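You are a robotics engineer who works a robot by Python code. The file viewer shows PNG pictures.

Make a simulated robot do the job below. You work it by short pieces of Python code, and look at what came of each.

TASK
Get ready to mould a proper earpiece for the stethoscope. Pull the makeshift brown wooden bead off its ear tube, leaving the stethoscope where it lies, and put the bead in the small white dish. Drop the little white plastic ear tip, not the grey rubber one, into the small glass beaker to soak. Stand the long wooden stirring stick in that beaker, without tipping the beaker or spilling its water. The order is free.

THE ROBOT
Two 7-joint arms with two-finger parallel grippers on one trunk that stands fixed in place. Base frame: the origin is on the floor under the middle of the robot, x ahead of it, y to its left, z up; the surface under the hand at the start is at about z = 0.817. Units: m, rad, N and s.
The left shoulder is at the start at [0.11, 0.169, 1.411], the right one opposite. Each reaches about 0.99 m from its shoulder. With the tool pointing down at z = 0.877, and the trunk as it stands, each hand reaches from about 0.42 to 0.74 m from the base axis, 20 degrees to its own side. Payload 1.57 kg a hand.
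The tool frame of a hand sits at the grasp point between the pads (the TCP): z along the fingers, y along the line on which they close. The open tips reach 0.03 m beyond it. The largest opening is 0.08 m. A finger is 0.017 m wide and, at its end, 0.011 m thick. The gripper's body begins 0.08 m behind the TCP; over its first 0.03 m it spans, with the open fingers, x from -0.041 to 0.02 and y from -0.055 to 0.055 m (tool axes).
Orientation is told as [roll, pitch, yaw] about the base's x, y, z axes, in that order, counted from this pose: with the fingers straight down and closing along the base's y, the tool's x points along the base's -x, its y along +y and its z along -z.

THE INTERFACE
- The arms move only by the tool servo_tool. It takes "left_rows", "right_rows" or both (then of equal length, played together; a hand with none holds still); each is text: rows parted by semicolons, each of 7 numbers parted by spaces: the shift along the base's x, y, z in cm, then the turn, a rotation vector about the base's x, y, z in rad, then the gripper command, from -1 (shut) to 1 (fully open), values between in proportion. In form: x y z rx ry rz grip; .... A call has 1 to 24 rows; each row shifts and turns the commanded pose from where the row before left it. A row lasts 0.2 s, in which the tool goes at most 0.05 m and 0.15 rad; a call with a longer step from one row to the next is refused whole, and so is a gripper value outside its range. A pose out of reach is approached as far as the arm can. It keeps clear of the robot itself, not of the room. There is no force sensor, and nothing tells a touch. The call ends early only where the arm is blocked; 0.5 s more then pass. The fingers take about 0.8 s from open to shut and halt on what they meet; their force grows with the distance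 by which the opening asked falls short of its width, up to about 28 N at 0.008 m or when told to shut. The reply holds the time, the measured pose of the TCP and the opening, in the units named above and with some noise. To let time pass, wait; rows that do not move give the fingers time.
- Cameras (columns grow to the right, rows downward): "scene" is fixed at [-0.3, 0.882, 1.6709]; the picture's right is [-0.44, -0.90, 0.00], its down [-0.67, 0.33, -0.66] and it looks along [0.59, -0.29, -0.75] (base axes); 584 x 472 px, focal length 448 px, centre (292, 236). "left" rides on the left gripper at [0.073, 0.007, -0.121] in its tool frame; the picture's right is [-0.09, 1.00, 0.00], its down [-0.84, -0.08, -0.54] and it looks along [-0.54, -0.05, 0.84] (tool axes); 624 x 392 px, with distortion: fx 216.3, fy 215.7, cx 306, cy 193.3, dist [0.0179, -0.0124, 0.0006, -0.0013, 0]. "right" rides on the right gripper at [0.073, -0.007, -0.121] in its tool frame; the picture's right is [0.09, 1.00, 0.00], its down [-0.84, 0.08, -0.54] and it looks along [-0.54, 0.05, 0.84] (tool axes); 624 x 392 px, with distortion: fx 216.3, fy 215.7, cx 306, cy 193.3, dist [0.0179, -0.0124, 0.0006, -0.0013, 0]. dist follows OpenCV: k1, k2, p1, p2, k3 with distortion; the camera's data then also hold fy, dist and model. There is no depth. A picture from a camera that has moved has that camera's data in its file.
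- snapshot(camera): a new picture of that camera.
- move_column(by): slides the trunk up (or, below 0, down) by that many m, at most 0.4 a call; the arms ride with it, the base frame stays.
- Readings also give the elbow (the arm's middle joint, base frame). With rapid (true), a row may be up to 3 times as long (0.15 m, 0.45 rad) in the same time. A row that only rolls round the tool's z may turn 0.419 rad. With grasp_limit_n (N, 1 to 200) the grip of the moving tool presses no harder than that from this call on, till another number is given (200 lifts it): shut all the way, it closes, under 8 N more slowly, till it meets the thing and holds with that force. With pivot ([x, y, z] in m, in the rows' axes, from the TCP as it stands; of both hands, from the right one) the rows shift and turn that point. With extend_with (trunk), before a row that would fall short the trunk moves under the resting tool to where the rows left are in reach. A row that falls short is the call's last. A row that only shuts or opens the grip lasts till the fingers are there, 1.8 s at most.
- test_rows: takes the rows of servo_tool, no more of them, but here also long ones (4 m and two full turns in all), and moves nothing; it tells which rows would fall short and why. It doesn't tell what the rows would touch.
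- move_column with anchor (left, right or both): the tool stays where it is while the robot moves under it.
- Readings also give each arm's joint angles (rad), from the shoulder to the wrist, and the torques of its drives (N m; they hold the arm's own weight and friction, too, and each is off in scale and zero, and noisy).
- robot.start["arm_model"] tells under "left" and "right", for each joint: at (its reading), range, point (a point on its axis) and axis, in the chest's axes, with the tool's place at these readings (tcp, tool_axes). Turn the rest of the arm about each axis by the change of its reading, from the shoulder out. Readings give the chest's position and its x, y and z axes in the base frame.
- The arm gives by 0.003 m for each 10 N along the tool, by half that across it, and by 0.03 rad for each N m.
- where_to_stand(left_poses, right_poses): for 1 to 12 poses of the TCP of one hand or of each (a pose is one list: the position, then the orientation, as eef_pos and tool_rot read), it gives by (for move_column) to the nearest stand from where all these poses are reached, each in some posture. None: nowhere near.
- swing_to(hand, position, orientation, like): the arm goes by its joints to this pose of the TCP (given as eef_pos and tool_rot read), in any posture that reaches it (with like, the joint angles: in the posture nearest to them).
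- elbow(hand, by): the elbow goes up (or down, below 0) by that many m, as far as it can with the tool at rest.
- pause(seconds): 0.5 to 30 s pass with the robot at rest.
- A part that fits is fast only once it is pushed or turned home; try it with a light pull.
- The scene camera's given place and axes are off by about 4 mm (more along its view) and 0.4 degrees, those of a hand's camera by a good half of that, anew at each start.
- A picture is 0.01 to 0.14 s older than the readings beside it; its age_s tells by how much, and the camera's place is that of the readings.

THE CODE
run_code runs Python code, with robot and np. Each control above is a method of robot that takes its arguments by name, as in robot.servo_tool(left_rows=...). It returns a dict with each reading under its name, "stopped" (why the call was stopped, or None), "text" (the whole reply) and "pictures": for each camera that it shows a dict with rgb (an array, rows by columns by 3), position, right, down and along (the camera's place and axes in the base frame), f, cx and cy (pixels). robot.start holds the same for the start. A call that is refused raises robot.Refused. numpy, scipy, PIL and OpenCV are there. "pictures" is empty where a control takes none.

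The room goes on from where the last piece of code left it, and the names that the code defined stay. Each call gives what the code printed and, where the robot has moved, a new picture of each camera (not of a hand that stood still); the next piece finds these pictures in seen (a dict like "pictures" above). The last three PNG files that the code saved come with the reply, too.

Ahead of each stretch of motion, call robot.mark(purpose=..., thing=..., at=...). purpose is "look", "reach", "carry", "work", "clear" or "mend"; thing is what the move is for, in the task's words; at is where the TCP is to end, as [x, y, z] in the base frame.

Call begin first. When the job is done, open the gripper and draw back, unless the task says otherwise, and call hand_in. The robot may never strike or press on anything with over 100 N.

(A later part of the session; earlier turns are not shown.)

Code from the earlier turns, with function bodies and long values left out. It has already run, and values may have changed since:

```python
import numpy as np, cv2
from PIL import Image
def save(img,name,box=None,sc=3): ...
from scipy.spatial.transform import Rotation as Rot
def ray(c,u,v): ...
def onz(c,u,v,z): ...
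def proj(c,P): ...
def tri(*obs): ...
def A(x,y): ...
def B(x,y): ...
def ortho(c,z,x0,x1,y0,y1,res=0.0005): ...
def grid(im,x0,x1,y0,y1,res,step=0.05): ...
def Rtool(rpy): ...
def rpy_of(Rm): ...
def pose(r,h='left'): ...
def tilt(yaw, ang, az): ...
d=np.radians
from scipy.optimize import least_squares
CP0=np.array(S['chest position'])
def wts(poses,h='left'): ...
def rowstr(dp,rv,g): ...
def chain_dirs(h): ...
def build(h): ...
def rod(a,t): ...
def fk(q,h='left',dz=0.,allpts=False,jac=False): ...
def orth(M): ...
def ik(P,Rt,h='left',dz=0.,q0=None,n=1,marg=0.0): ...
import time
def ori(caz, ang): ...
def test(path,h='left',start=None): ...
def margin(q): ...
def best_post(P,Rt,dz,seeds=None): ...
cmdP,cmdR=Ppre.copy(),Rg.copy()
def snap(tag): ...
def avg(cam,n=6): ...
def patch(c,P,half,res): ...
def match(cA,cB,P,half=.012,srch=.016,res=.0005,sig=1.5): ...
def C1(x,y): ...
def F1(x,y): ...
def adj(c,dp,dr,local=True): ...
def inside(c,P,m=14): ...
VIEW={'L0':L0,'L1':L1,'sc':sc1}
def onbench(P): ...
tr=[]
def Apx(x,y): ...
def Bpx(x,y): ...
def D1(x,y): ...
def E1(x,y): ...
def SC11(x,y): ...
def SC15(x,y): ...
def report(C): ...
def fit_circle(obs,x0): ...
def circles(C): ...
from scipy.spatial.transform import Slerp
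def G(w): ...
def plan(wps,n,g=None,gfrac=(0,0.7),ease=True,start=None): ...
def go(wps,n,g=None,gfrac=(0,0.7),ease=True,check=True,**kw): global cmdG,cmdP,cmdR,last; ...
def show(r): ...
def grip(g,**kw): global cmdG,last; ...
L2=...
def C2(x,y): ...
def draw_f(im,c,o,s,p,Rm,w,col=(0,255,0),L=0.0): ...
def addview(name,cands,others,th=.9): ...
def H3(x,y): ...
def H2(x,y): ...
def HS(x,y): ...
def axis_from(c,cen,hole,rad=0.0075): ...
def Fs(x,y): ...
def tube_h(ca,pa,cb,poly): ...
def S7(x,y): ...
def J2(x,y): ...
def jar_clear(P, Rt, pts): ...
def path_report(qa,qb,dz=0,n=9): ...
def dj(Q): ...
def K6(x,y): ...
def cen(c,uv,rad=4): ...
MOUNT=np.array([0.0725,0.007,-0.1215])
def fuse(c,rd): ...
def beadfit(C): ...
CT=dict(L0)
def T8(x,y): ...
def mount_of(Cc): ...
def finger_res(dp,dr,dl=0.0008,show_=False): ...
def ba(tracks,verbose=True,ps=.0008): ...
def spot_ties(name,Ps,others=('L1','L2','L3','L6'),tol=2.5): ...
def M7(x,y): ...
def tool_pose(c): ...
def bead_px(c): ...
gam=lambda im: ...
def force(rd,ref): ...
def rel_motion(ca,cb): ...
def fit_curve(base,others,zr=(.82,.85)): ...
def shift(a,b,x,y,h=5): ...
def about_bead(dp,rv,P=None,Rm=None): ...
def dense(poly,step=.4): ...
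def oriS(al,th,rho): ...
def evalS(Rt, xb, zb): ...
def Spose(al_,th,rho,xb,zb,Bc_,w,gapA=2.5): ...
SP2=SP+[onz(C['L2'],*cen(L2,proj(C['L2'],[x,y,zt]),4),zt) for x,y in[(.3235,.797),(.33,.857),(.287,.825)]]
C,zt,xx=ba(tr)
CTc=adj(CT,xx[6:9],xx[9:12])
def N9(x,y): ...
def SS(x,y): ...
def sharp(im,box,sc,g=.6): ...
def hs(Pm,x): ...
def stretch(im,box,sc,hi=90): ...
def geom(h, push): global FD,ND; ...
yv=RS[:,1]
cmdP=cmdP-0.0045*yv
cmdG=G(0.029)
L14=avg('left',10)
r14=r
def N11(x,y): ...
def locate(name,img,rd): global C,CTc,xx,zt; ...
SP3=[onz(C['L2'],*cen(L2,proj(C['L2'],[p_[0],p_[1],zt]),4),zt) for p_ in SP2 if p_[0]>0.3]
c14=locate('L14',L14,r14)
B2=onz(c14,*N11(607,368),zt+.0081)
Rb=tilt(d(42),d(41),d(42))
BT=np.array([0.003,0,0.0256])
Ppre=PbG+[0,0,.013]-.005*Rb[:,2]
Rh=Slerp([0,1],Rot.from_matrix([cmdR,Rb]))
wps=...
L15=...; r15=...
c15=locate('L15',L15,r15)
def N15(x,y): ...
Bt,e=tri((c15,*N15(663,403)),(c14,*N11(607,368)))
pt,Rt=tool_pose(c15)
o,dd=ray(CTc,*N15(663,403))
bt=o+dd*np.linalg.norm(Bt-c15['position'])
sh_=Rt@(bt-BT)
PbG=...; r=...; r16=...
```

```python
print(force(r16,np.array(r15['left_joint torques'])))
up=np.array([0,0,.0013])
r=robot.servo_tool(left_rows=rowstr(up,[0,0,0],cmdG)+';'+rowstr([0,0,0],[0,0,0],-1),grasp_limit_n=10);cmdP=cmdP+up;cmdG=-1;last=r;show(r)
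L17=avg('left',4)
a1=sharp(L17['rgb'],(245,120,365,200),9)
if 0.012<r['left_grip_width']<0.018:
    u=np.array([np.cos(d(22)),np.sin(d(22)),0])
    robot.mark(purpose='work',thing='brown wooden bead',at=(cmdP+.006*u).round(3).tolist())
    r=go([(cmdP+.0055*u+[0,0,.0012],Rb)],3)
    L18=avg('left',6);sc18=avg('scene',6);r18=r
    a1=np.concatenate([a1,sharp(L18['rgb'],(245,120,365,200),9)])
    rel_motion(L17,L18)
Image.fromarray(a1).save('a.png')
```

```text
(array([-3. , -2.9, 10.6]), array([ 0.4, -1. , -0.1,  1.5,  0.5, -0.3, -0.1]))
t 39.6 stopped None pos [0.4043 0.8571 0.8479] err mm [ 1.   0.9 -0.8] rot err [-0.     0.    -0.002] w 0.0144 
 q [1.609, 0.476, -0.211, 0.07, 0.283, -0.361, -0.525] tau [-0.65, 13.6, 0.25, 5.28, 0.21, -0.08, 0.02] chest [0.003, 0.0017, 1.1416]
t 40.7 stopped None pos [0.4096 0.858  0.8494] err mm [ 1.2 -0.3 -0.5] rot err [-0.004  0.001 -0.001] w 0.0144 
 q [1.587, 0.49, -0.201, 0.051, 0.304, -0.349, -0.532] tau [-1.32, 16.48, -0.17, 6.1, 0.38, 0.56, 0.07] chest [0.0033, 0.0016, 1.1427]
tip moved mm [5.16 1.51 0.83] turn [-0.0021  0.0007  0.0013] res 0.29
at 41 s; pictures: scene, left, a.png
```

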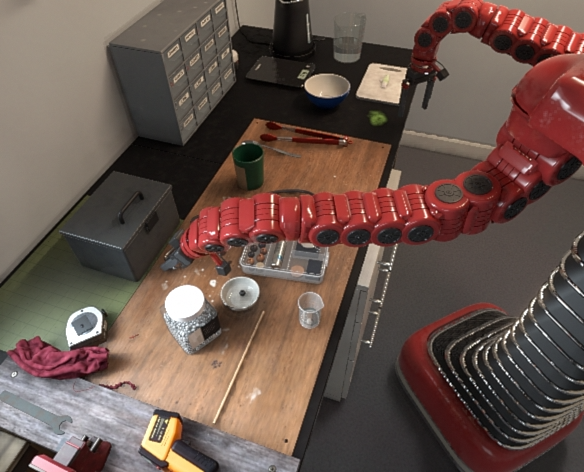

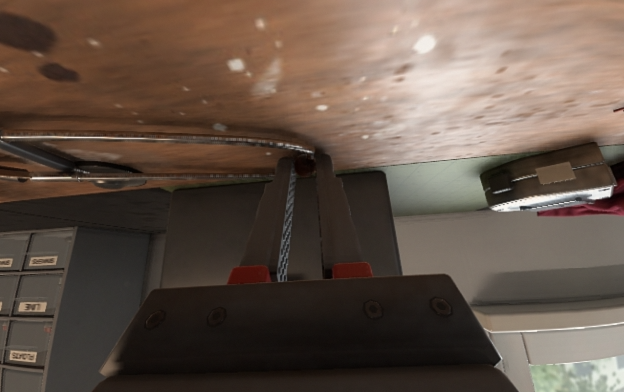

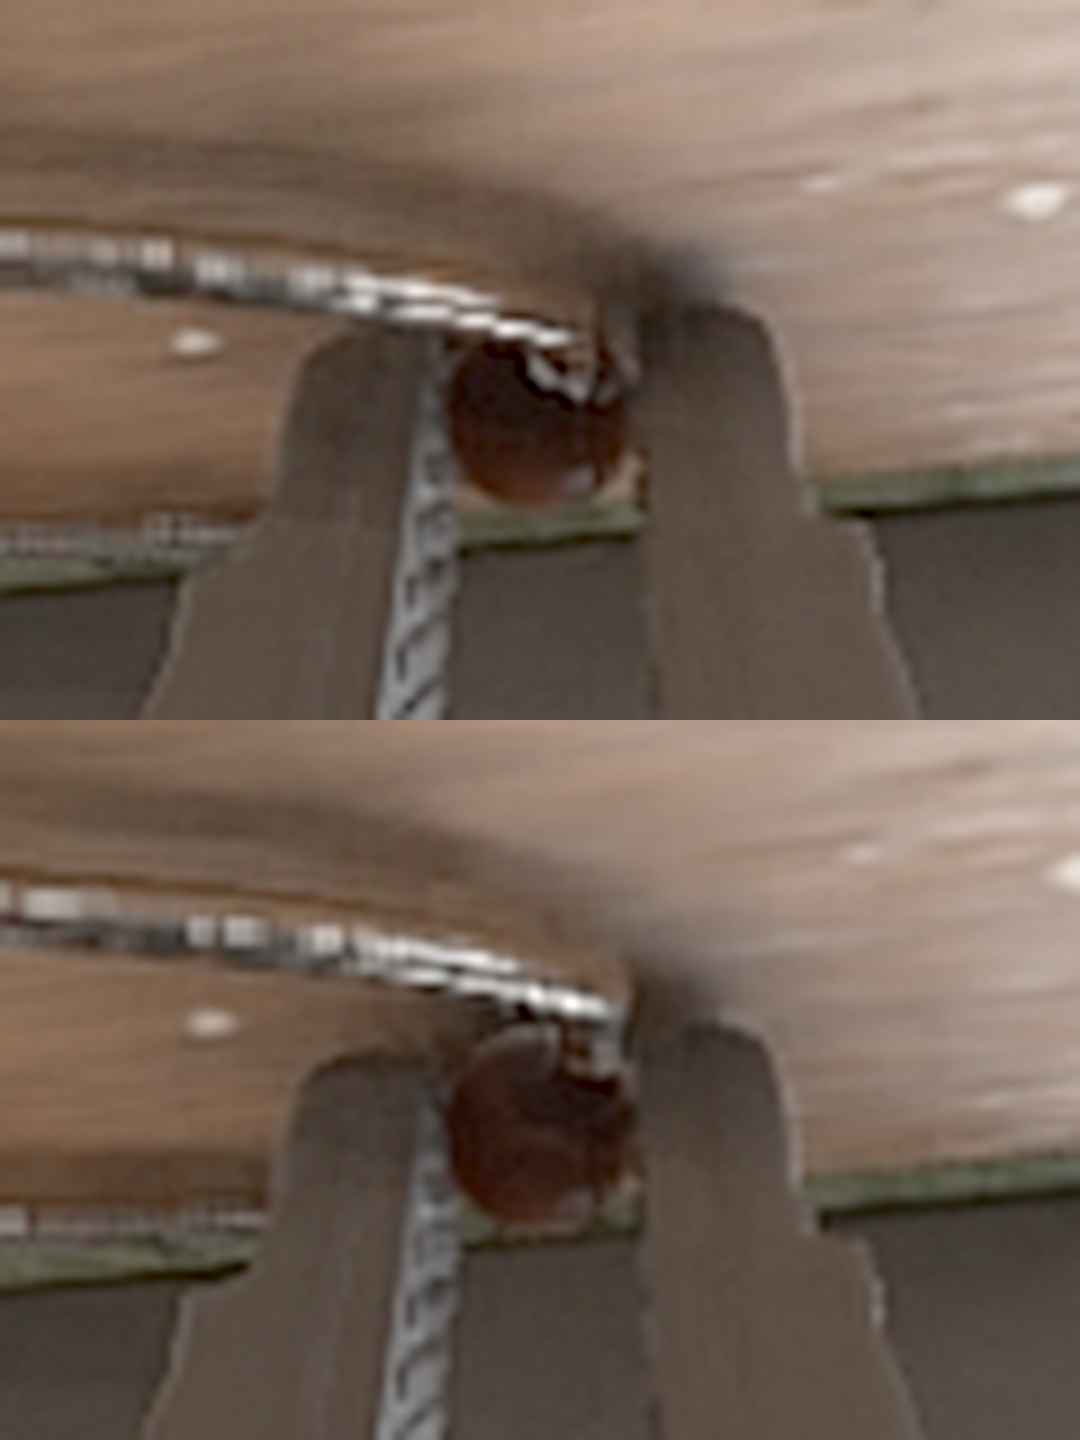

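```python
dish=np.array([0.2547,0.7492])
robot.mark(purpose='carry',thing='brown wooden bead',at=[0.25,0.755,0.865])
r=go([(cmdP+[0,0,.02],Rb)],4)
L19=avg('left',4);r19=r
Image.fromarray(sharp(L19['rgb'],(225,95,385,200),8)).save('a.png')
```

```text
t 42.0 stopped None pos [0.4092 0.8585 0.869 ] err mm [ 0.8  0.2 -0.9] rot err [-0.005  0.002 -0.003] w 0.0144 
 q [1.593, 0.492, -0.206, 0.066, 0.291, -0.37, -0.504] tau [-0.64, 16.34, -0.19, 5.45, 0.52, 0.56, 0.02] chest [0.0033, 0.0016, 1.1427]
at 42 s; pictures: scene, left, a.png
```

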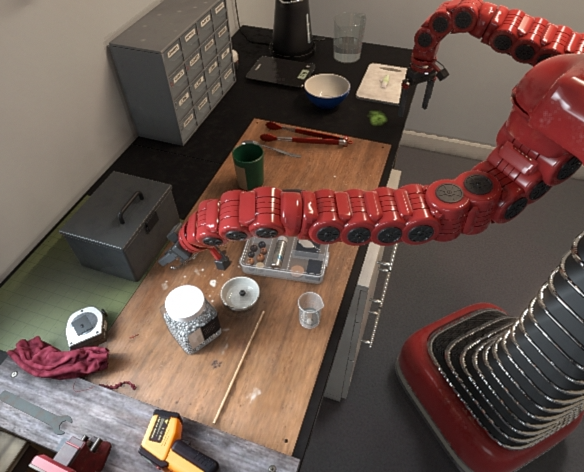

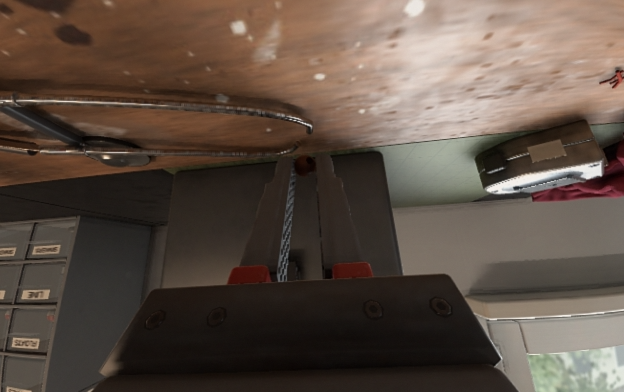

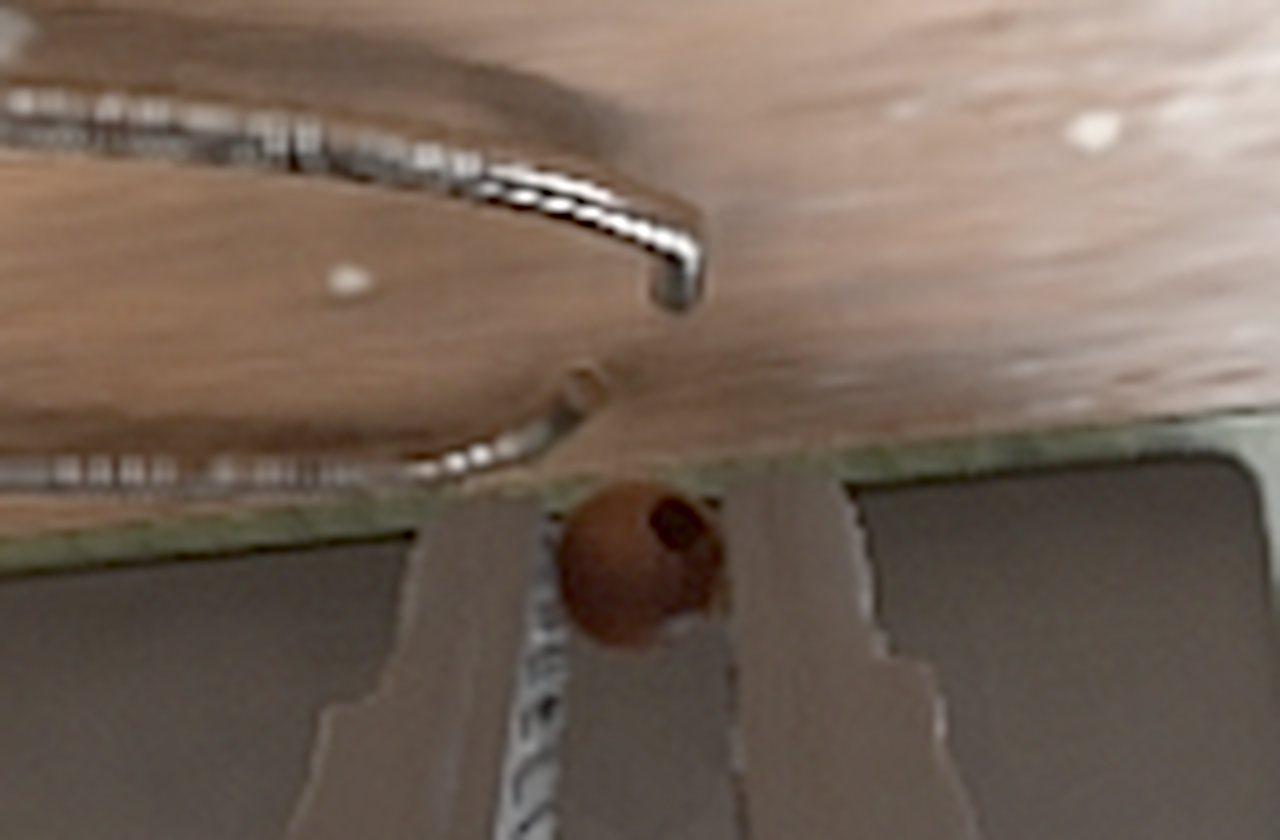

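```python
report(C);circles(C)
zs=zt+0.003
def F0(x,y): return (x,y)
print('stick ends',onz(C['sc'],*Apx(556,636),zs),onz(C['sc'],*Apx(333,1137),zs),onz(C['L1'],*C1(138,442),zs),onz(C['L1'],*F1(568,3),zs),onz(C['L5'],392,1,zs))
E0=onz(C['L1'],*C1(138,442),zs);E1_=onz(C['sc'],*Apx(333,1137),zs)
sdir=(E1_-E0)/np.linalg.norm(E1_-E0);saz=np.degrees(np.arctan2(sdir[1],sdir[0]));print('len',np.linalg.norm(E1_-E0),'az',saz)
t0=time.time()
seeds=[[1.5,0.1,-0.3,0.5,-1.2,-0.45,-2.0],[1.0,0.3,-0.1,0.4,-1.4,-0.4,-1.5],[1.6,.5,-.2,.05,0,-.5,-2]]
for dz in(-.18,-.12,-.06,0):
    o=[]
    for th0 in(0,10,20):
        Rt=ori(saz,th0);b=best_post(E0+.12*sdir-.027*Rt[:,2],Rt,dz,seeds[2:]+seeds[:1]);o.append(None if b is None else float(b[0]))
    print('dz',dz,'pick',o)
    for gam_ in(150,170,190):
        o=[]
        for th0 in(0,10):
            for lean,hh in((22,.075),(27,0)):
                Rt=ori(gam_,th0+90-lean);u=np.array([np.cos(d(gam_)),np.sin(d(gam_)),0]);s_=np.sin(d(lean))*u+[0,0,np.cos(d(lean))]
                Pt=np.array([.141,.636,.826+hh])-(0.013 if hh==0 else 0)*u+.12*s_
                b=best_post(Pt-.027*Rt[:,2],Rt,dz,seeds[:2]);o.append(None if b is None else float(b[0]))
        print('    az',gam_,o,None if b is None else b[1].round(2))
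print(time.time()-t0)
```

```text
white (array([0.2477, 0.7563, 0.8384]), [0.0005, 0.0003, 0.0004])
grey (array([0.2602, 0.7437, 0.8367]), [0.0003, 0.0003, 0.0001])
bead (array([0.4265, 0.8689, 0.8326]), [0.0003, 0.0003])
bare end (array([0.4156, 0.8675, 0.8278]), [0.0012, 0.0012])
stick end (array([0.2016, 0.7185, 0.8254]), [0.0002, 0.0006, 0.0005])
dish rim (array([0.2543, 0.7498, 0.8487, 0.0418]), np.float64(0.0006))
beaker rim (array([0.1401, 0.6364, 0.8894, 0.0245]), np.float64(0.0009))
beaker base (array([0.14  , 0.6364, 0.8202, 0.0213]), np.float64(0.0003))
spout (array([0.1199, 0.6169, 0.8904]), [0.001, 0.001])
stick ends [0.20261189 0.71811718 0.82330192] [0.02500161 0.89676579 0.82330192] [0.20087992 0.71765104 0.82330192] [0.09987549 0.82012343 0.82330192] [0.09626703 0.82311062 0.82330192]
len 0.25102842582496226 az 134.4776551571188
dz -0.18 pick [None, 0.32, 0.3]
    az 150 [0.3, 0.3, 0.42, 0.4] [ 1.09  0.19 -0.28  0.44 -1.87 -0.55 -2.33]
    az 170 [None, None, 0.02, 0.02] [ 1.34  0.27 -0.37  0.29 -2.01 -0.67 -1.98]
    az 190 [None, None, None, None] None
dz -0.12 pick [None, 0.43, 0.34]
    az 150 [0.4, 0.4, 0.42, 0.41] [ 1.1   0.16 -0.25  0.42 -1.8  -0.54 -2.16]
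    az 170 [None, 0.02, 0.02, 0.02] [ 1.26  0.25 -0.29  0.29 -1.85 -0.67 -1.85]
    az 190 [None, None, None, None] None
dz -0.06 pick [None, 0.53, 0.48]
    az 150 [0.4, 0.4, 0.43, 0.41] [ 1.11  0.14 -0.22  0.39 -1.72 -0.54 -1.97]
    az 170 [0.02, 0.02, 0.02, 0.04] [ 1.33  0.23 -0.31  0.24 -1.8  -0.67 -1.64]
    az 190 [None, None, None, None] None
dz 0 pick [None, None, 0.67]
    az 150 [0.41, 0.42, 0.42, 0.42] [ 1.13  0.13 -0.2   0.35 -1.66 -0.54 -1.77]
    az 170 [0.06, 0.1, 0.02, 0.04] [ 1.15  0.24 -0.16  0.22 -1.5  -0.67 -1.47]
    az 190 [None, None, None, None] None
16.559749841690063
at 42 s; pictures: none, as the robot has not moved
```

```python
Rd=ori(134.5,10);Pd=np.array([0.2465,0.7575,0.8372])-Rd@BT
Rh=Slerp([0,1],Rot.from_matrix([cmdR,Rd]))
wps=[(cmdP+[-.03,-.025,.03],Rh(.2).as_matrix()),(np.array([0.305,0.785,0.912]),Rh(.68).as_matrix()),(Pd+[0.003,0.002,.03],Rh(.98).as_matrix()),(Pd,Rd)]
rows,poses=plan(wps,20)
qq=np.array(last['left_joint angles']);dzn=last['chest position'][2]-CP0[2]
mb=mc=9
for P,Rt in poses:
    e,qq=ik(P,Rt,dz=dzn,q0=qq,marg=.02)
    mb=min(mb,min(dj(P+Rt@[x,y,z]) for x in(-.041,.02) for y in(-.058,.058) for z in(-.08,-.13)));mc=min(mc,dj(P+Rt@MOUNT))
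print(e,qq.round(2),'jar to body',round(mb,3),'to camera centre',round(mc,3),'camera low',min((P+Rt@MOUNT)[2] for P,Rt in poses))
Rs=ori(saz,10);Ps=E0+.122*sdir-.027*Rs[:,2]
print(test([(P,Rt) for P,Rt in poses[1::2]]+[(Pd+[0,0,.04],Rd),(Ps+[0,0,.04],Rs),(Ps,Rs)],start=(cmdP,cmdR)))
if mb>.015 and mc>.04:
    robot.mark(purpose='carry',thing='brown wooden bead',at=Pd.round(3).tolist())
    r=go(wps,20)
    if r:
        L20=avg('left',4);r20=r
        Image.fromarray(sharp(L20['rgb'],(235,95,395,235),7,.8)).save('a.png')
```

```text
3.2637276457910255e-07 [ 1.94  0.59 -0.46  0.01 -0.01 -0.56 -1.83] jar to body 0.041 to camera centre 0.062 camera low 0.920617521275602
every row is in reach
t 46.7 stopped None pos [0.2511 0.7533 0.8626] err mm [-0.6  1.1  0.7] rot err [-0.005  0.    -0.002] w 0.0144 
 q [1.957, 0.574, -0.463, 0.035, -0.044, -0.586, -1.84] tau [-1.23, 12.18, 1.79, 4.57, -0.52, 0.09, 0.01] chest [0.0023, 0.0018, 1.1378]
at 47 s; pictures: scene, left, a.png
```

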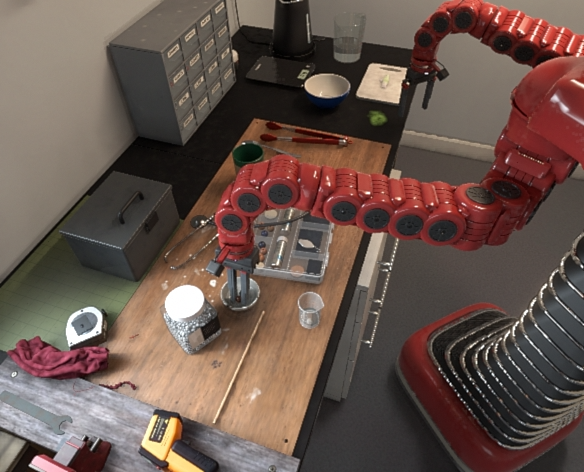

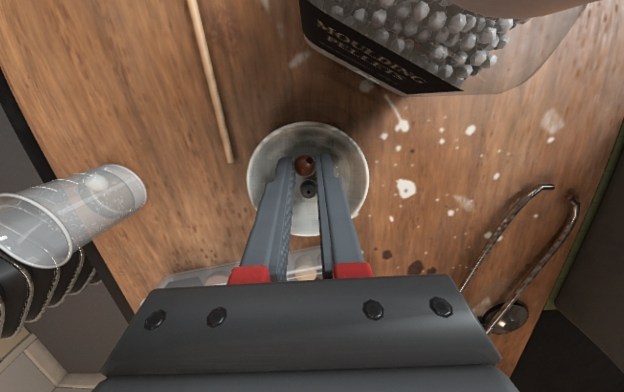

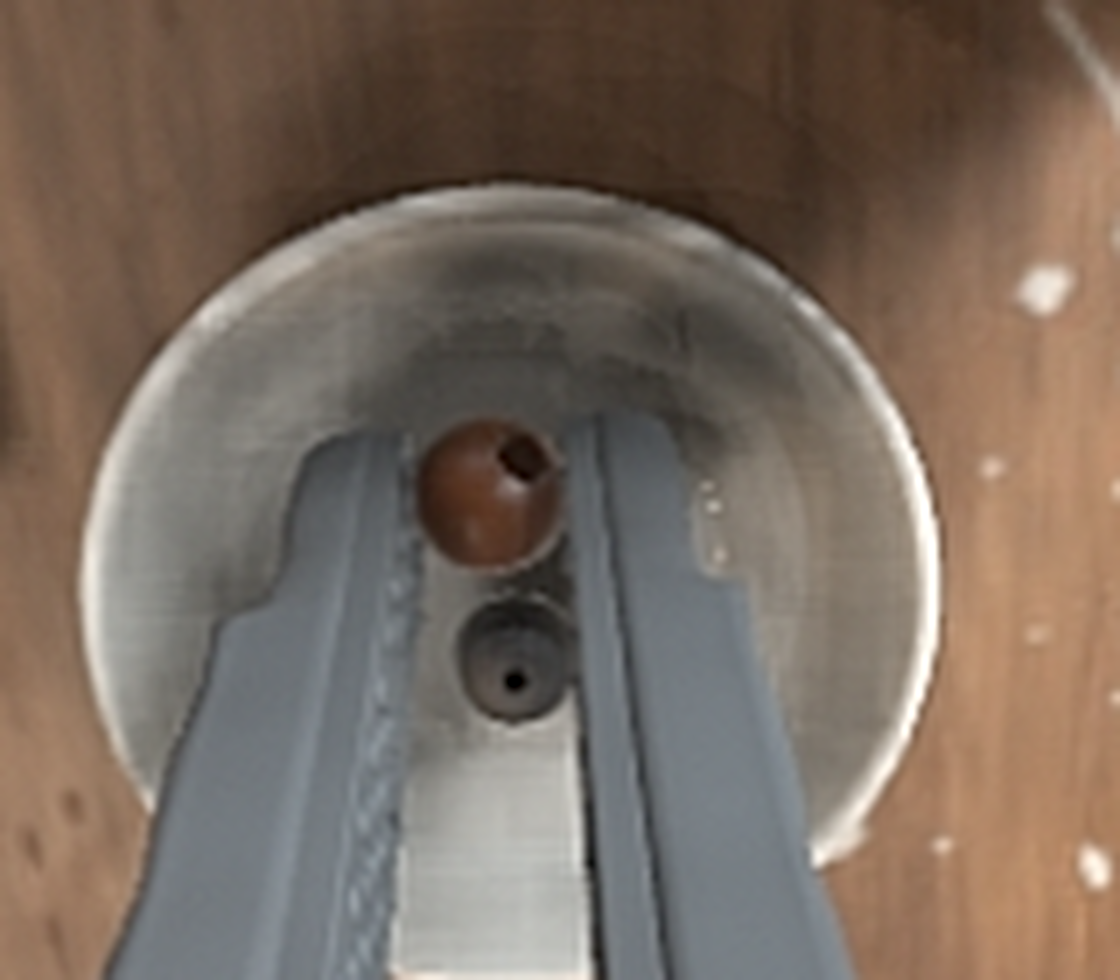

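```python
robot.mark(purpose='clear',thing='brown wooden bead',at=(Pd+[0,0,.04]).round(3).tolist())
r=grip(G(0.022))
L21=avg('left',4);r21=r
Image.fromarray(sharp(L21['rgb'],(235,95,395,235),7,.8)).save('a.png')
dzn=last['chest position'][2]-CP0[2]
bk=np.array([0.1401,0.6364])
TH0=8;Rs=ori(saz,TH0);GL=.122
Pst=E0+GL*sdir;Pst[2]=zt+0.0012
Ps=Pst-Rs@[-.0085,0,.03]*1;Ps[:2]=(Pst-.028*Rs[:,2])[:2]
print('Ps',Ps)
for seed in([1.6,.45,-.15,.15,-.3,-.55,-2.],[1.4,.45,0,.15,-.3,-.55,-2.],[1.2,.45,.15,.15,-.3,-.55,-2.]):
    e,q=ik(Ps+[0,0,.035],Rs,dz=dzn,q0=np.array(seed),marg=.03);print(round(e,4),q.round(2),margin(q).round(2))
def stick_pose(end,lean,gam_):
    u=np.array([np.cos(d(gam_)),np.sin(d(gam_)),0]);s_=np.sin(d(lean))*u+[0,0,np.cos(d(lean))]
    Rt=ori(gam_,TH0+90-lean);return np.array(end)+GL*s_-.0265*Rt[:,2],Rt
for dz in(dzn,dzn+.1):
  for gam_ in(135,150):
    u=np.array([np.cos(d(gam_)),np.sin(d(gam_)),0])
    for end,lean in((np.r_[bk,.905],20),(np.r_[bk,.826]-.013*u,26)):
        P,Rt=stick_pose(end,lean,gam_);b=best_post(P,Rt,dz,seeds[:2])
        if b is None:print(dz,gam_,None);continue
        ap=fk(b[1],dz=dz,allpts=True)[2];i=ap[:,2].argmin();print(round(dz,2),gam_,lean,b[0],b[1].round(2),'lowest',ap[i].round(3),'TCP',P.round(3))
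```

```text
t 47.2 stopped None pos [0.2507 0.7513 0.8624] err mm [-1.  -0.9  0.5] rot err [-0.007  0.002 -0.002] w 0.0216 
 q [1.958, 0.574, -0.464, 0.035, -0.044, -0.588, -1.838] tau [-0.78, 12.1, 1.61, 4.35, -0.44, 0.08, 0.03] chest [0.0023, 0.0018, 1.1378]
Ps [0.11813318 0.80192045 0.85239293]
0.0 [ 1.69  0.53 -0.12  0.11 -0.12 -0.65 -2.28] 0.09
0.0 [ 1.51  0.52 -0.    0.13 -0.11 -0.66 -2.35] 0.06
0.0 [ 1.33  0.53  0.12  0.11 -0.11 -0.64 -2.41] 0.11
-0.19 135 20 0.3 [ 1.1   0.2  -0.48  0.53 -2.05 -0.39 -2.7 ] lowest [0.282 0.255 0.905] TCP [0.129 0.648 1.025]
-0.19 135 26 0.4 [ 1.1   0.15 -0.43  0.52 -1.89 -0.42 -2.6 ] lowest [0.263 0.239 0.878] TCP [0.129 0.647 0.944]
-0.19 150 20 0.41 [ 1.05  0.25 -0.25  0.45 -1.93 -0.54 -2.51] lowest [0.267 0.313 0.895] TCP [0.126 0.644 1.025]
-0.19 150 26 0.4 [ 1.11  0.2  -0.29  0.44 -1.89 -0.55 -2.36] lowest [0.256 0.289 0.877] TCP [0.127 0.644 0.944]
-0.09 135 20 0.5 [ 1.    0.12 -0.23  0.52 -1.68 -0.46 -2.49] lowest [0.268 0.279 0.932] TCP [0.129 0.648 1.025]
-0.09 135 26 0.6 [ 1.06  0.09 -0.24  0.5  -1.6  -0.46 -2.33] lowest [0.252 0.261 0.915] TCP [0.129 0.647 0.944]
-0.09 150 20 0.42 [ 1.06  0.18 -0.23  0.43 -1.85 -0.54 -2.25] lowest [0.282 0.318 0.95 ] TCP [0.126 0.644 1.025]
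-0.09 150 26 0.41 [ 1.11  0.15 -0.24  0.41 -1.75 -0.54 -2.09] lowest [0.269 0.303 0.933] TCP [0.127 0.644 0.944]
at 47 s; pictures: scene, left, a.png
```

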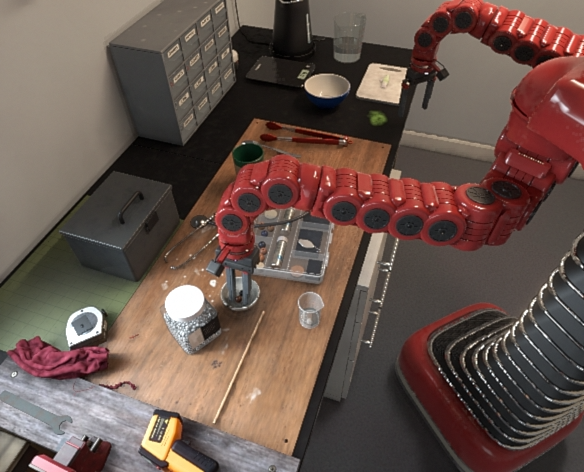

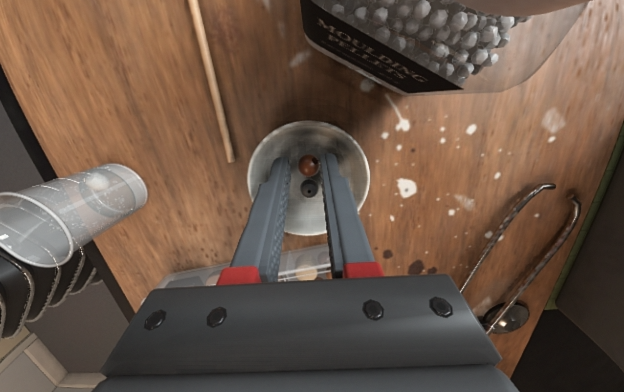

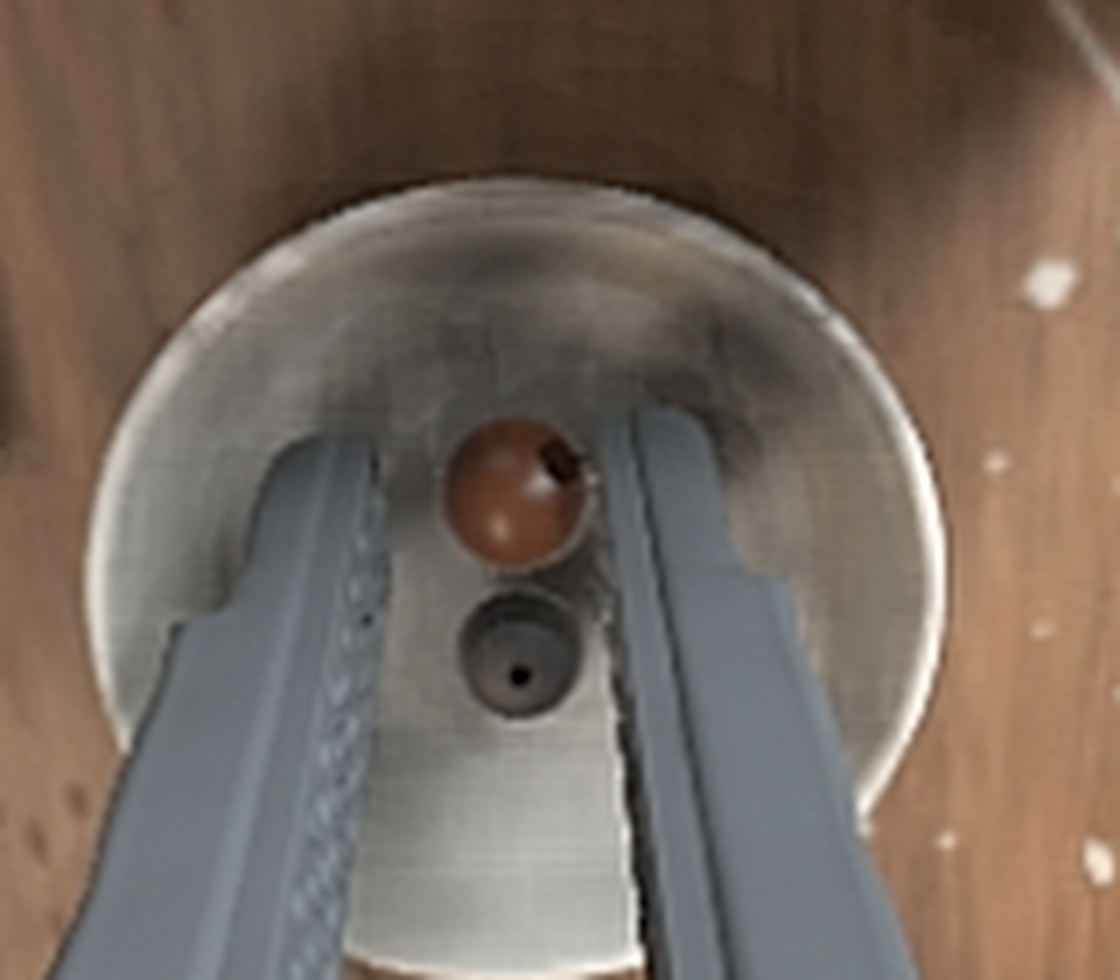

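```python
TH0=12;Rs=ori(saz,TH0)
Pst=E0+GL*sdir
Ps=Pst-.0275*Rs[:,2];Ps[2]=zt+0.0012-(Rs@[-.0085,0,.03])[2]
print('Ps',Ps,'stick in tool',Rs.T@(Pst-Ps))
for dzt in(dzn+.07,dzn+.09):
    e,q=ik(Ps+[.004,.002,0],Rs,dz=dzt,q0=np.array([1.6,.45,-.1,.1,-.2,-.55,-2.2]),marg=.03);print('grasp',round(dzt,3),round(e,4),q.round(2))
    e,q=ik(Ps+.015*np.array([0,1,0]),Rs,dz=dzt,q0=q,marg=.03);print('  +15mm',round(e,4))
r=robot.move_column(by=0.075);last=r
cmdP=cmdP+[0,0,.075];show(r);dzn=r['chest position'][2]-CP0[2]
qn=np.array(r['left_joint angles'])
Ppre=Ps+[0,0,.032]
for seed in([1.6,.45,-.1,.15,-.2,-.55,-2.2],[1.75,.45,-.2,.15,-.2,-.55,-2.2]):
    e,q=ik(Ppre,Rs,dz=dzn,q0=np.array(seed),marg=.05);print(round(e,4),q.round(2));path_report(qn,q,dzn,6)
```

```text
Ps [0.11940884 0.80062132 0.8526136 ] stick in tool [-5.01611565e-04 -3.41734120e-18  2.98598969e-02]
grasp -0.118 0.0 [ 1.68  0.43 -0.15  0.15 -0.25 -0.59 -2.26]
  +15mm 0.0
grasp -0.098 0.0 [ 1.66  0.43 -0.13  0.14 -0.25 -0.57 -2.26]
  +15mm 0.0
t 48.8 stopped None pos [0.2522 0.7517 0.9374] err mm [ 0.5 -0.5  0.5] rot err [-0.007  0.002 -0.002] w 0.0216 
 q [1.953, 0.578, -0.461, 0.035, -0.037, -0.588, -1.84] tau [-0.8, 12.72, 1.48, 4.57, -0.37, 0.24, -0.03] chest [0.0025, 0.0014, 1.2085]
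0.0 [ 1.65  0.44 -0.13  0.18 -0.25 -0.63 -2.3 ]
   tip [0.245 0.755 0.91 ] dir [-0.12  0.12 -0.99] low arm 1.09 jar 0.116
   tip [0.236 0.776 0.909] dir [-0.08  0.14 -0.99] low arm 1.09 jar 0.104
   tip [0.217 0.792 0.902] dir [-0.06  0.15 -0.99] low arm 1.08 jar 0.089
   tip [0.189 0.803 0.889] dir [-0.07  0.16 -0.99] low arm 1.07 jar 0.074
   tip [0.155 0.808 0.873] dir [-0.1   0.16 -0.98] low arm 1.05 jar 0.064
   tip [0.115 0.805 0.855] dir [-0.15  0.15 -0.98] low arm 1.04 jar 0.065
0.0 [ 1.79  0.45 -0.23  0.15 -0.28 -0.62 -2.25]
   tip [0.245 0.755 0.91 ] dir [-0.12  0.12 -0.99] low arm 1.09 jar 0.116
   tip [0.231 0.773 0.907] dir [-0.09  0.14 -0.99] low arm 1.09 jar 0.102
   tip [0.21  0.788 0.899] dir [-0.08  0.15 -0.99] low arm 1.08 jar 0.088
   tip [0.183 0.799 0.887] dir [-0.09  0.16 -0.98] low arm 1.07 jar 0.074
   tip [0.151 0.805 0.872] dir [-0.11  0.16 -0.98] low arm 1.05 jar 0.065
   tip [0.115 0.805 0.855] dir [-0.15  0.15 -0.98] low arm 1.04 jar 0.065
at 49 s; pictures: scene, right, left
```

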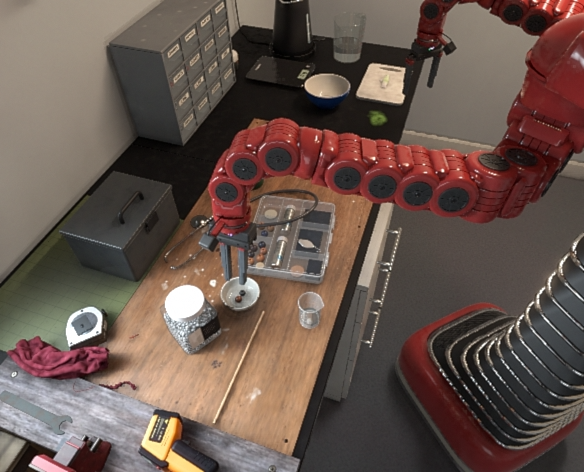

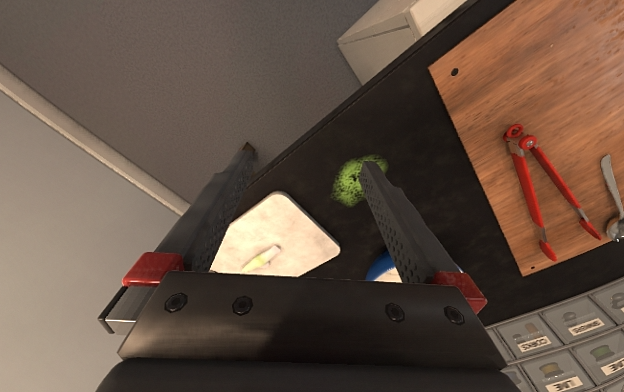

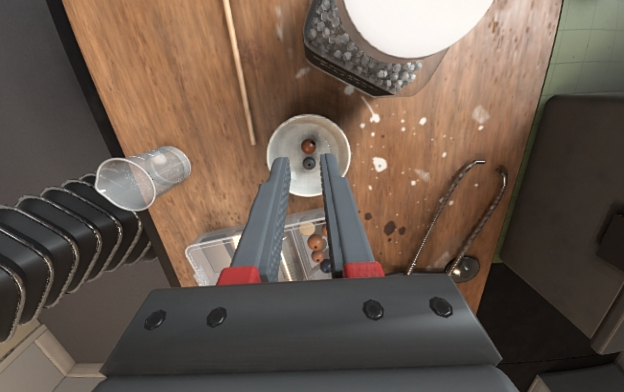

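```python
SZ=0.0292
def stick_pose(end,lean,gam_):
    u=np.array([np.cos(d(gam_)),np.sin(d(gam_)),0]);s_=np.sin(d(lean))*u+[0,0,np.cos(d(lean))]
    Rt=ori(gam_,TH0+90-lean);return np.array(end)+GL*s_-SZ*Rt[:,2],Rt
def seq(gam_):
    u=np.array([np.cos(d(gam_)),np.sin(d(gam_)),0])
    return [stick_pose(E0+[0,0,.03],85,saz),stick_pose([.185,.695,.88],65,saz),stick_pose([.162,.665,.912],42,(saz+gam_)/2),stick_pose(np.r_[bk,.905],20,gam_),stick_pose(np.r_[bk,.826]-.013*u,26,gam_)]
pre=[(np.array([.18,.762,.925]),Rs),(Ppre,Rs),(Ps,Rs)]
for gam_ in(135,145):print(gam_,test(pre+seq(gam_),start=(cmdP,cmdR)))
def jar_fingers(P,Rt,w=.022):
    Q=[P+Rt@[x,y,z] for x in(-.0085,.0085) for y in(-w/2-.014,w/2+.014) for z in(.03,0,-.04,-.08)]+[P+Rt@[x,y,z] for x in(-.041,.02) for y in(-.058,.058) for z in(-.08,-.13)]
    return min(dj(q_) for q_ in Q)
for tgt in([.13,.765,.905],[.115,.775,.90],[.10,.785,.895]):
  for seed in([1.6,.45,-.1,.15,-.2,-.55,-2.2],[1.8,.45,-.2,.15,-.2,-.55,-2.2]):
    e,q=ik(np.array(tgt),ori(saz,15),dz=dzn,q0=np.array(seed),marg=.04)
    print(tgt,round(e,4),q.round(2),'jar',round(min(jar_fingers(*fk(qn+(q-qn)*s,dz=dzn)) for s in np.linspace(0,1,15)),3))
```

```text
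135 every row is in reach
145 every row is in reach
[0.13, 0.765, 0.905] 0.0 [ 2.02  0.4  -0.46  0.21 -0.61 -0.67 -2.26] jar 0.013
[0.13, 0.765, 0.905] 0.0 [ 2.02  0.4  -0.46  0.21 -0.61 -0.67 -2.26] jar 0.013
[0.115, 0.775, 0.9] 0.0 [ 1.93  0.4  -0.37  0.23 -0.55 -0.67 -2.31] jar 0.005
[0.115, 0.775, 0.9] 0.0 [ 2.1   0.42 -0.47  0.17 -0.52 -0.64 -2.22] jar 0.015
[0.1, 0.785, 0.895] 0.0 [ 1.8   0.4  -0.25  0.24 -0.44 -0.67 -2.36] jar 0.0
[0.1, 0.785, 0.895] 0.0 [ 1.92  0.41 -0.33  0.21 -0.48 -0.65 -2.32] jar 0.003
at 49 s; pictures: scene
```

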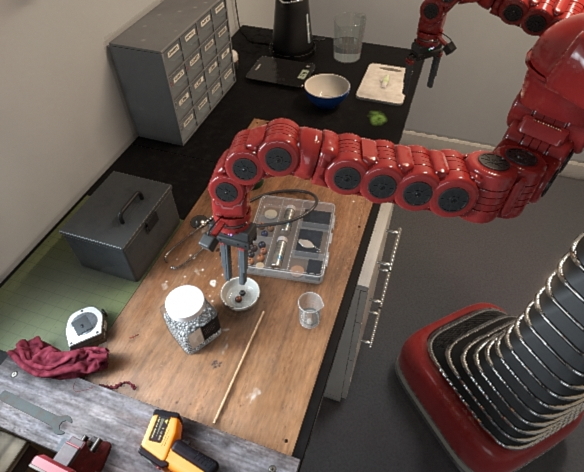

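```python
Ppre=Ps+[0,0,.018]
wps=[(np.array([.18,.758,.925]),Rs),(np.array([.128,.79,.89]),Rs),(Ppre,Rs)]
rows,poses=plan(wps,10);print('jar',min(jar_fingers(P,Rt) for P,Rt in poses))
robot.mark(purpose='reach',thing='long wooden stirring stick',at=Ps.round(3).tolist())
r=go(wps,10)
if r:
    L22=avg('left',6);sc22=avg('scene',4);r22=r
    save(L22['rgb'],'a.png',(200,0,420,300),4.5)
```

```text
jar 0.0320018424969147
t 51.6 stopped None pos [0.1178 0.8007 0.8704] err mm [-1.6  0.1 -0.2] rot err [-0.002  0.    -0.002] w 0.0216 
 q [1.995, 0.545, -0.344, -0.005, -0.138, -0.499, -2.1] tau [-0.97, 14.31, -0.19, 4.39, -0.55, 0.22, 0.0] chest [0.002, 0.0014, 1.2085]
at 52 s; pictures: scene, left, a.png
```

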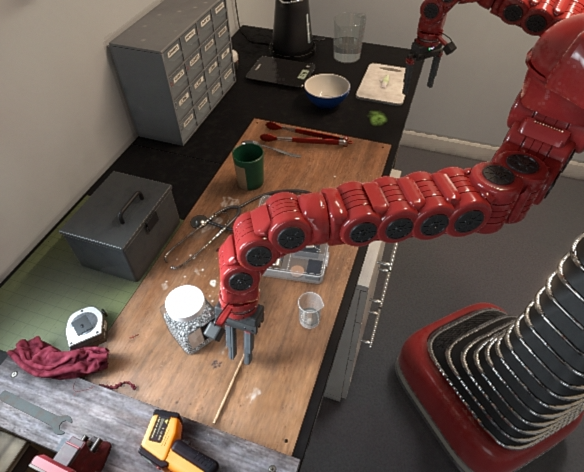

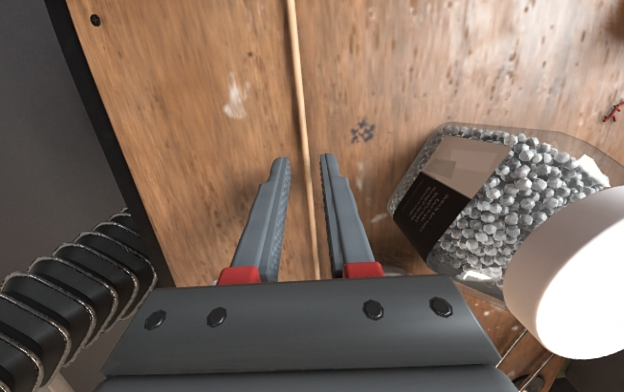

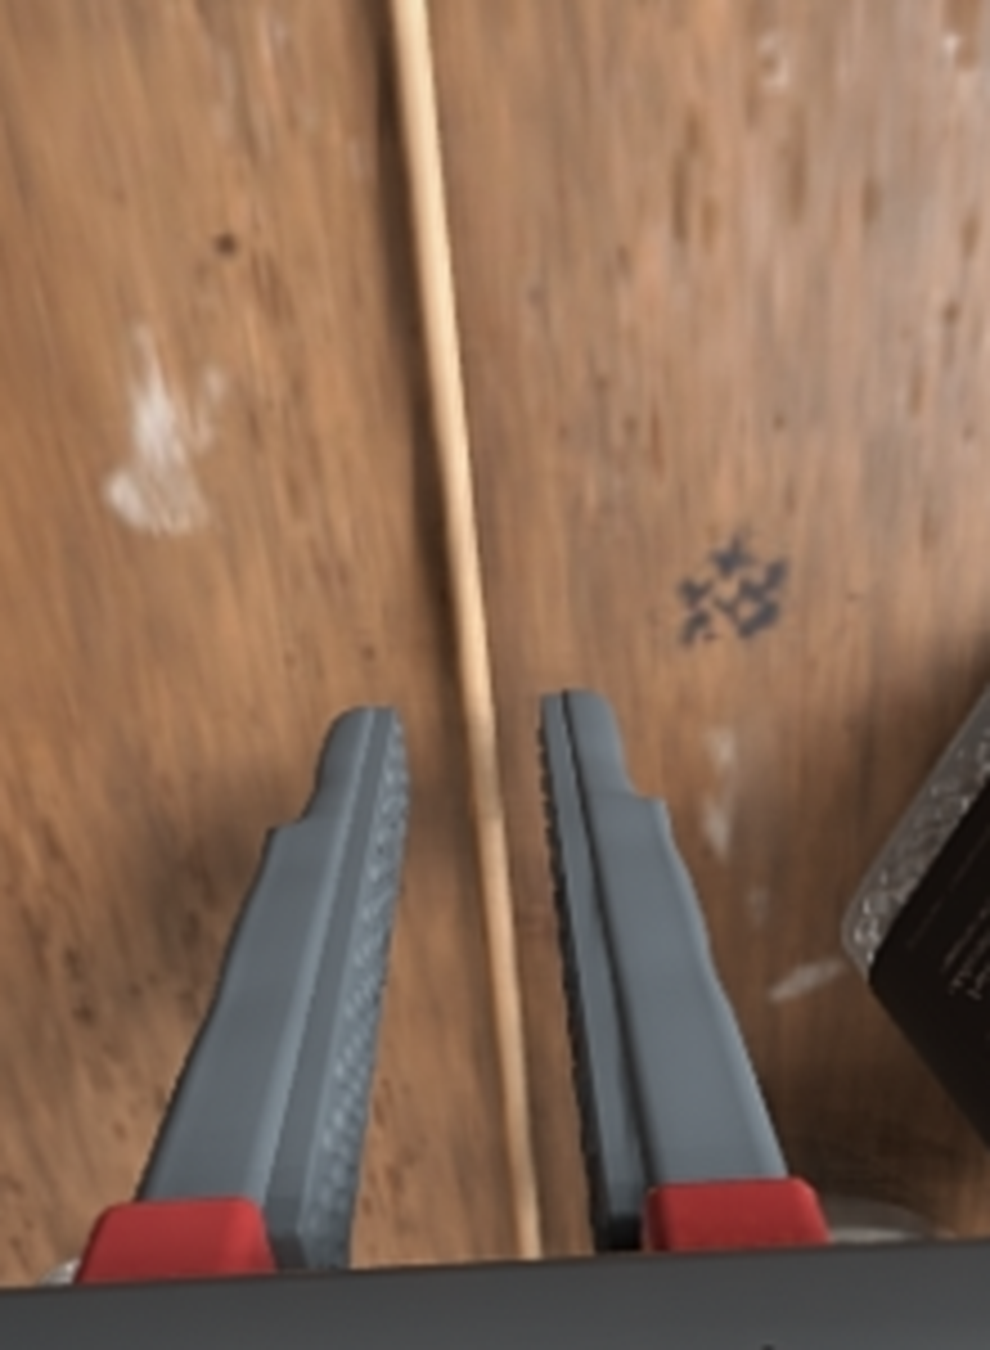

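```python
VIEW['L22']=fuse(L22,r22)
addview('L22',[np.array([.136,.85,zt]),np.array([.197,.812,zt]),np.array([.154,.83,zt]),np.array([.04,.808,zt]),np.array([.16,.89,zt]),np.array([.10,.88,zt]),np.array([.14,.93,zt])],['L1','L2','L5','sc'],th=.85)
C,zt,xx=ba(tr);CTc=adj(CT,xx[6:9],xx[9:12]);c22=C['L22']
def Q45(x,y): return (200+x/4.5-.5,y/4.5-.5)
SPn=np.array([onz(c22,*Q45(*p_),zt+.0028) for p_ in[(408,5),(437,300),(466,600),(497,900),(530,1245)]])
pt,Rt=tool_pose(c22);print(pt,cmdP)
print('stick in tool',((SPn-pt)@Rt*1000).round(1))
print('dia',np.linalg.norm(onz(c22,*Q45(420,300),zt+.003)-onz(c22,*Q45(455,300),zt+.003)))
dv=SPn[0]-SPn[-1];print('az',np.degrees(np.arctan2(dv[1],dv[0])))
for th in(5,7,9):
    R_=ori(saz,th);P=Pst-.0275*R_[:,2];P[2]=zt+.0008-(R_@[-.0085,0,.03])[2]
    print(th,test([(P,R_),(P+[0,.003,0],R_)],start=(cmdP,cmdR))[:120])
```

```text
L22 added 5
scene [-0.0038 -0.0011  0.0012 -0.0044 -0.0066  0.0052] mount [ 0.0008 -0.0007  0.0038 -0.0049 -0.0017 -0.0043] z 0.8206 +- 0.0007 med res 0.18
[[-0.0002  0.0002 -0.0004 -0.0003 -0.0001 -0.0007]
 [-0.0002  0.0002  0.0007 -0.0018 -0.0004  0.0003]
 [ 0.0003  0.0003  0.0005 -0.     -0.0008  0.0006]
 [-0.0007 -0.0001  0.0003  0.0002 -0.0005 -0.0012]
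 [ 0.0001  0.0002  0.0001  0.0005  0.0002  0.0004]
 [-0.0006  0.0007  0.0002 -0.0011 -0.0008  0.0003]
 [ 0.0003  0.0002  0.0011 -0.0009  0.0012 -0.0012]
 [ 0.0008  0.0006  0.0003 -0.0006  0.0002  0.0003]
 [-0.0001 -0.0011 -0.0002  0.0011 -0.0001 -0.0001]]
[0.11731212 0.80151812 0.87067435] [0.11940884 0.80062132 0.8706136 ]
stick in tool [[ 100.    -0.5   69.5]
 [  63.3   -0.2   61.7]
 [  18.     0.2   52.1]
 [ -38.5    1.    40.1]
 [-122.6    1.8   22.2]]
dia 0.005554743601131313
az 134.84842652854127
5 left hand would fall short: row 2 (row 2: the arm can't take that pose from this posture; short by 0.003 m and 0.0 rad; 
7 every row is in reach
9 every row is in reach
at 52 s; pictures: scene
```

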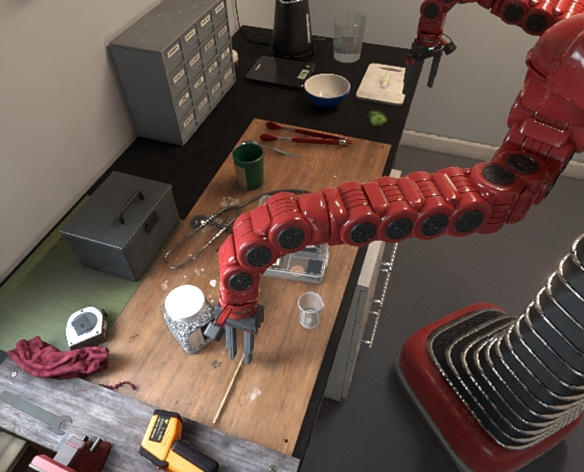

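```python
TH0=8;Rs=ori(saz,TH0)
Ps=Pst-.0275*Rs[:,2]+[.0008,0,0];Ps[2]=zt+.0007-(Rs@[-.0085,0,.03])[2]
t=test([(Ps,Rs)]+seq(140),start=(cmdP,cmdR));print(t)
robot.mark(purpose='reach',thing='long wooden stirring stick',at=Ps.round(3).tolist())
r=go([(Ps,Rs)],5)
if r:
    print(force(r,np.array(r22['left_joint torques'])))
    L23=avg('left',4);r23=r
    Image.fromarray(sharp(L23['rgb'],(255,120,355,210),10,.8)).save('a.png')
```

```text
every row is in reach
t 52.9 stopped None pos [0.1173 0.7999 0.8529] err mm [-1.6 -2.1  0.7] rot err [-0.001 -0.001 -0.   ] w 0.0216 
 q [1.866, 0.525, -0.239, 0.009, -0.106, -0.51, -2.183] tau [-1.21, 15.83, -0.33, 4.62, -0.25, 0.19, 0.02] chest [0.002, 0.0015, 1.2085]
(array([-0.4,  1.6, -3.3]), array([-0. ,  0.2,  0.1, -0.3,  0.2,  0.2,  0. ]))
at 53 s; pictures: scene, left, a.png
```

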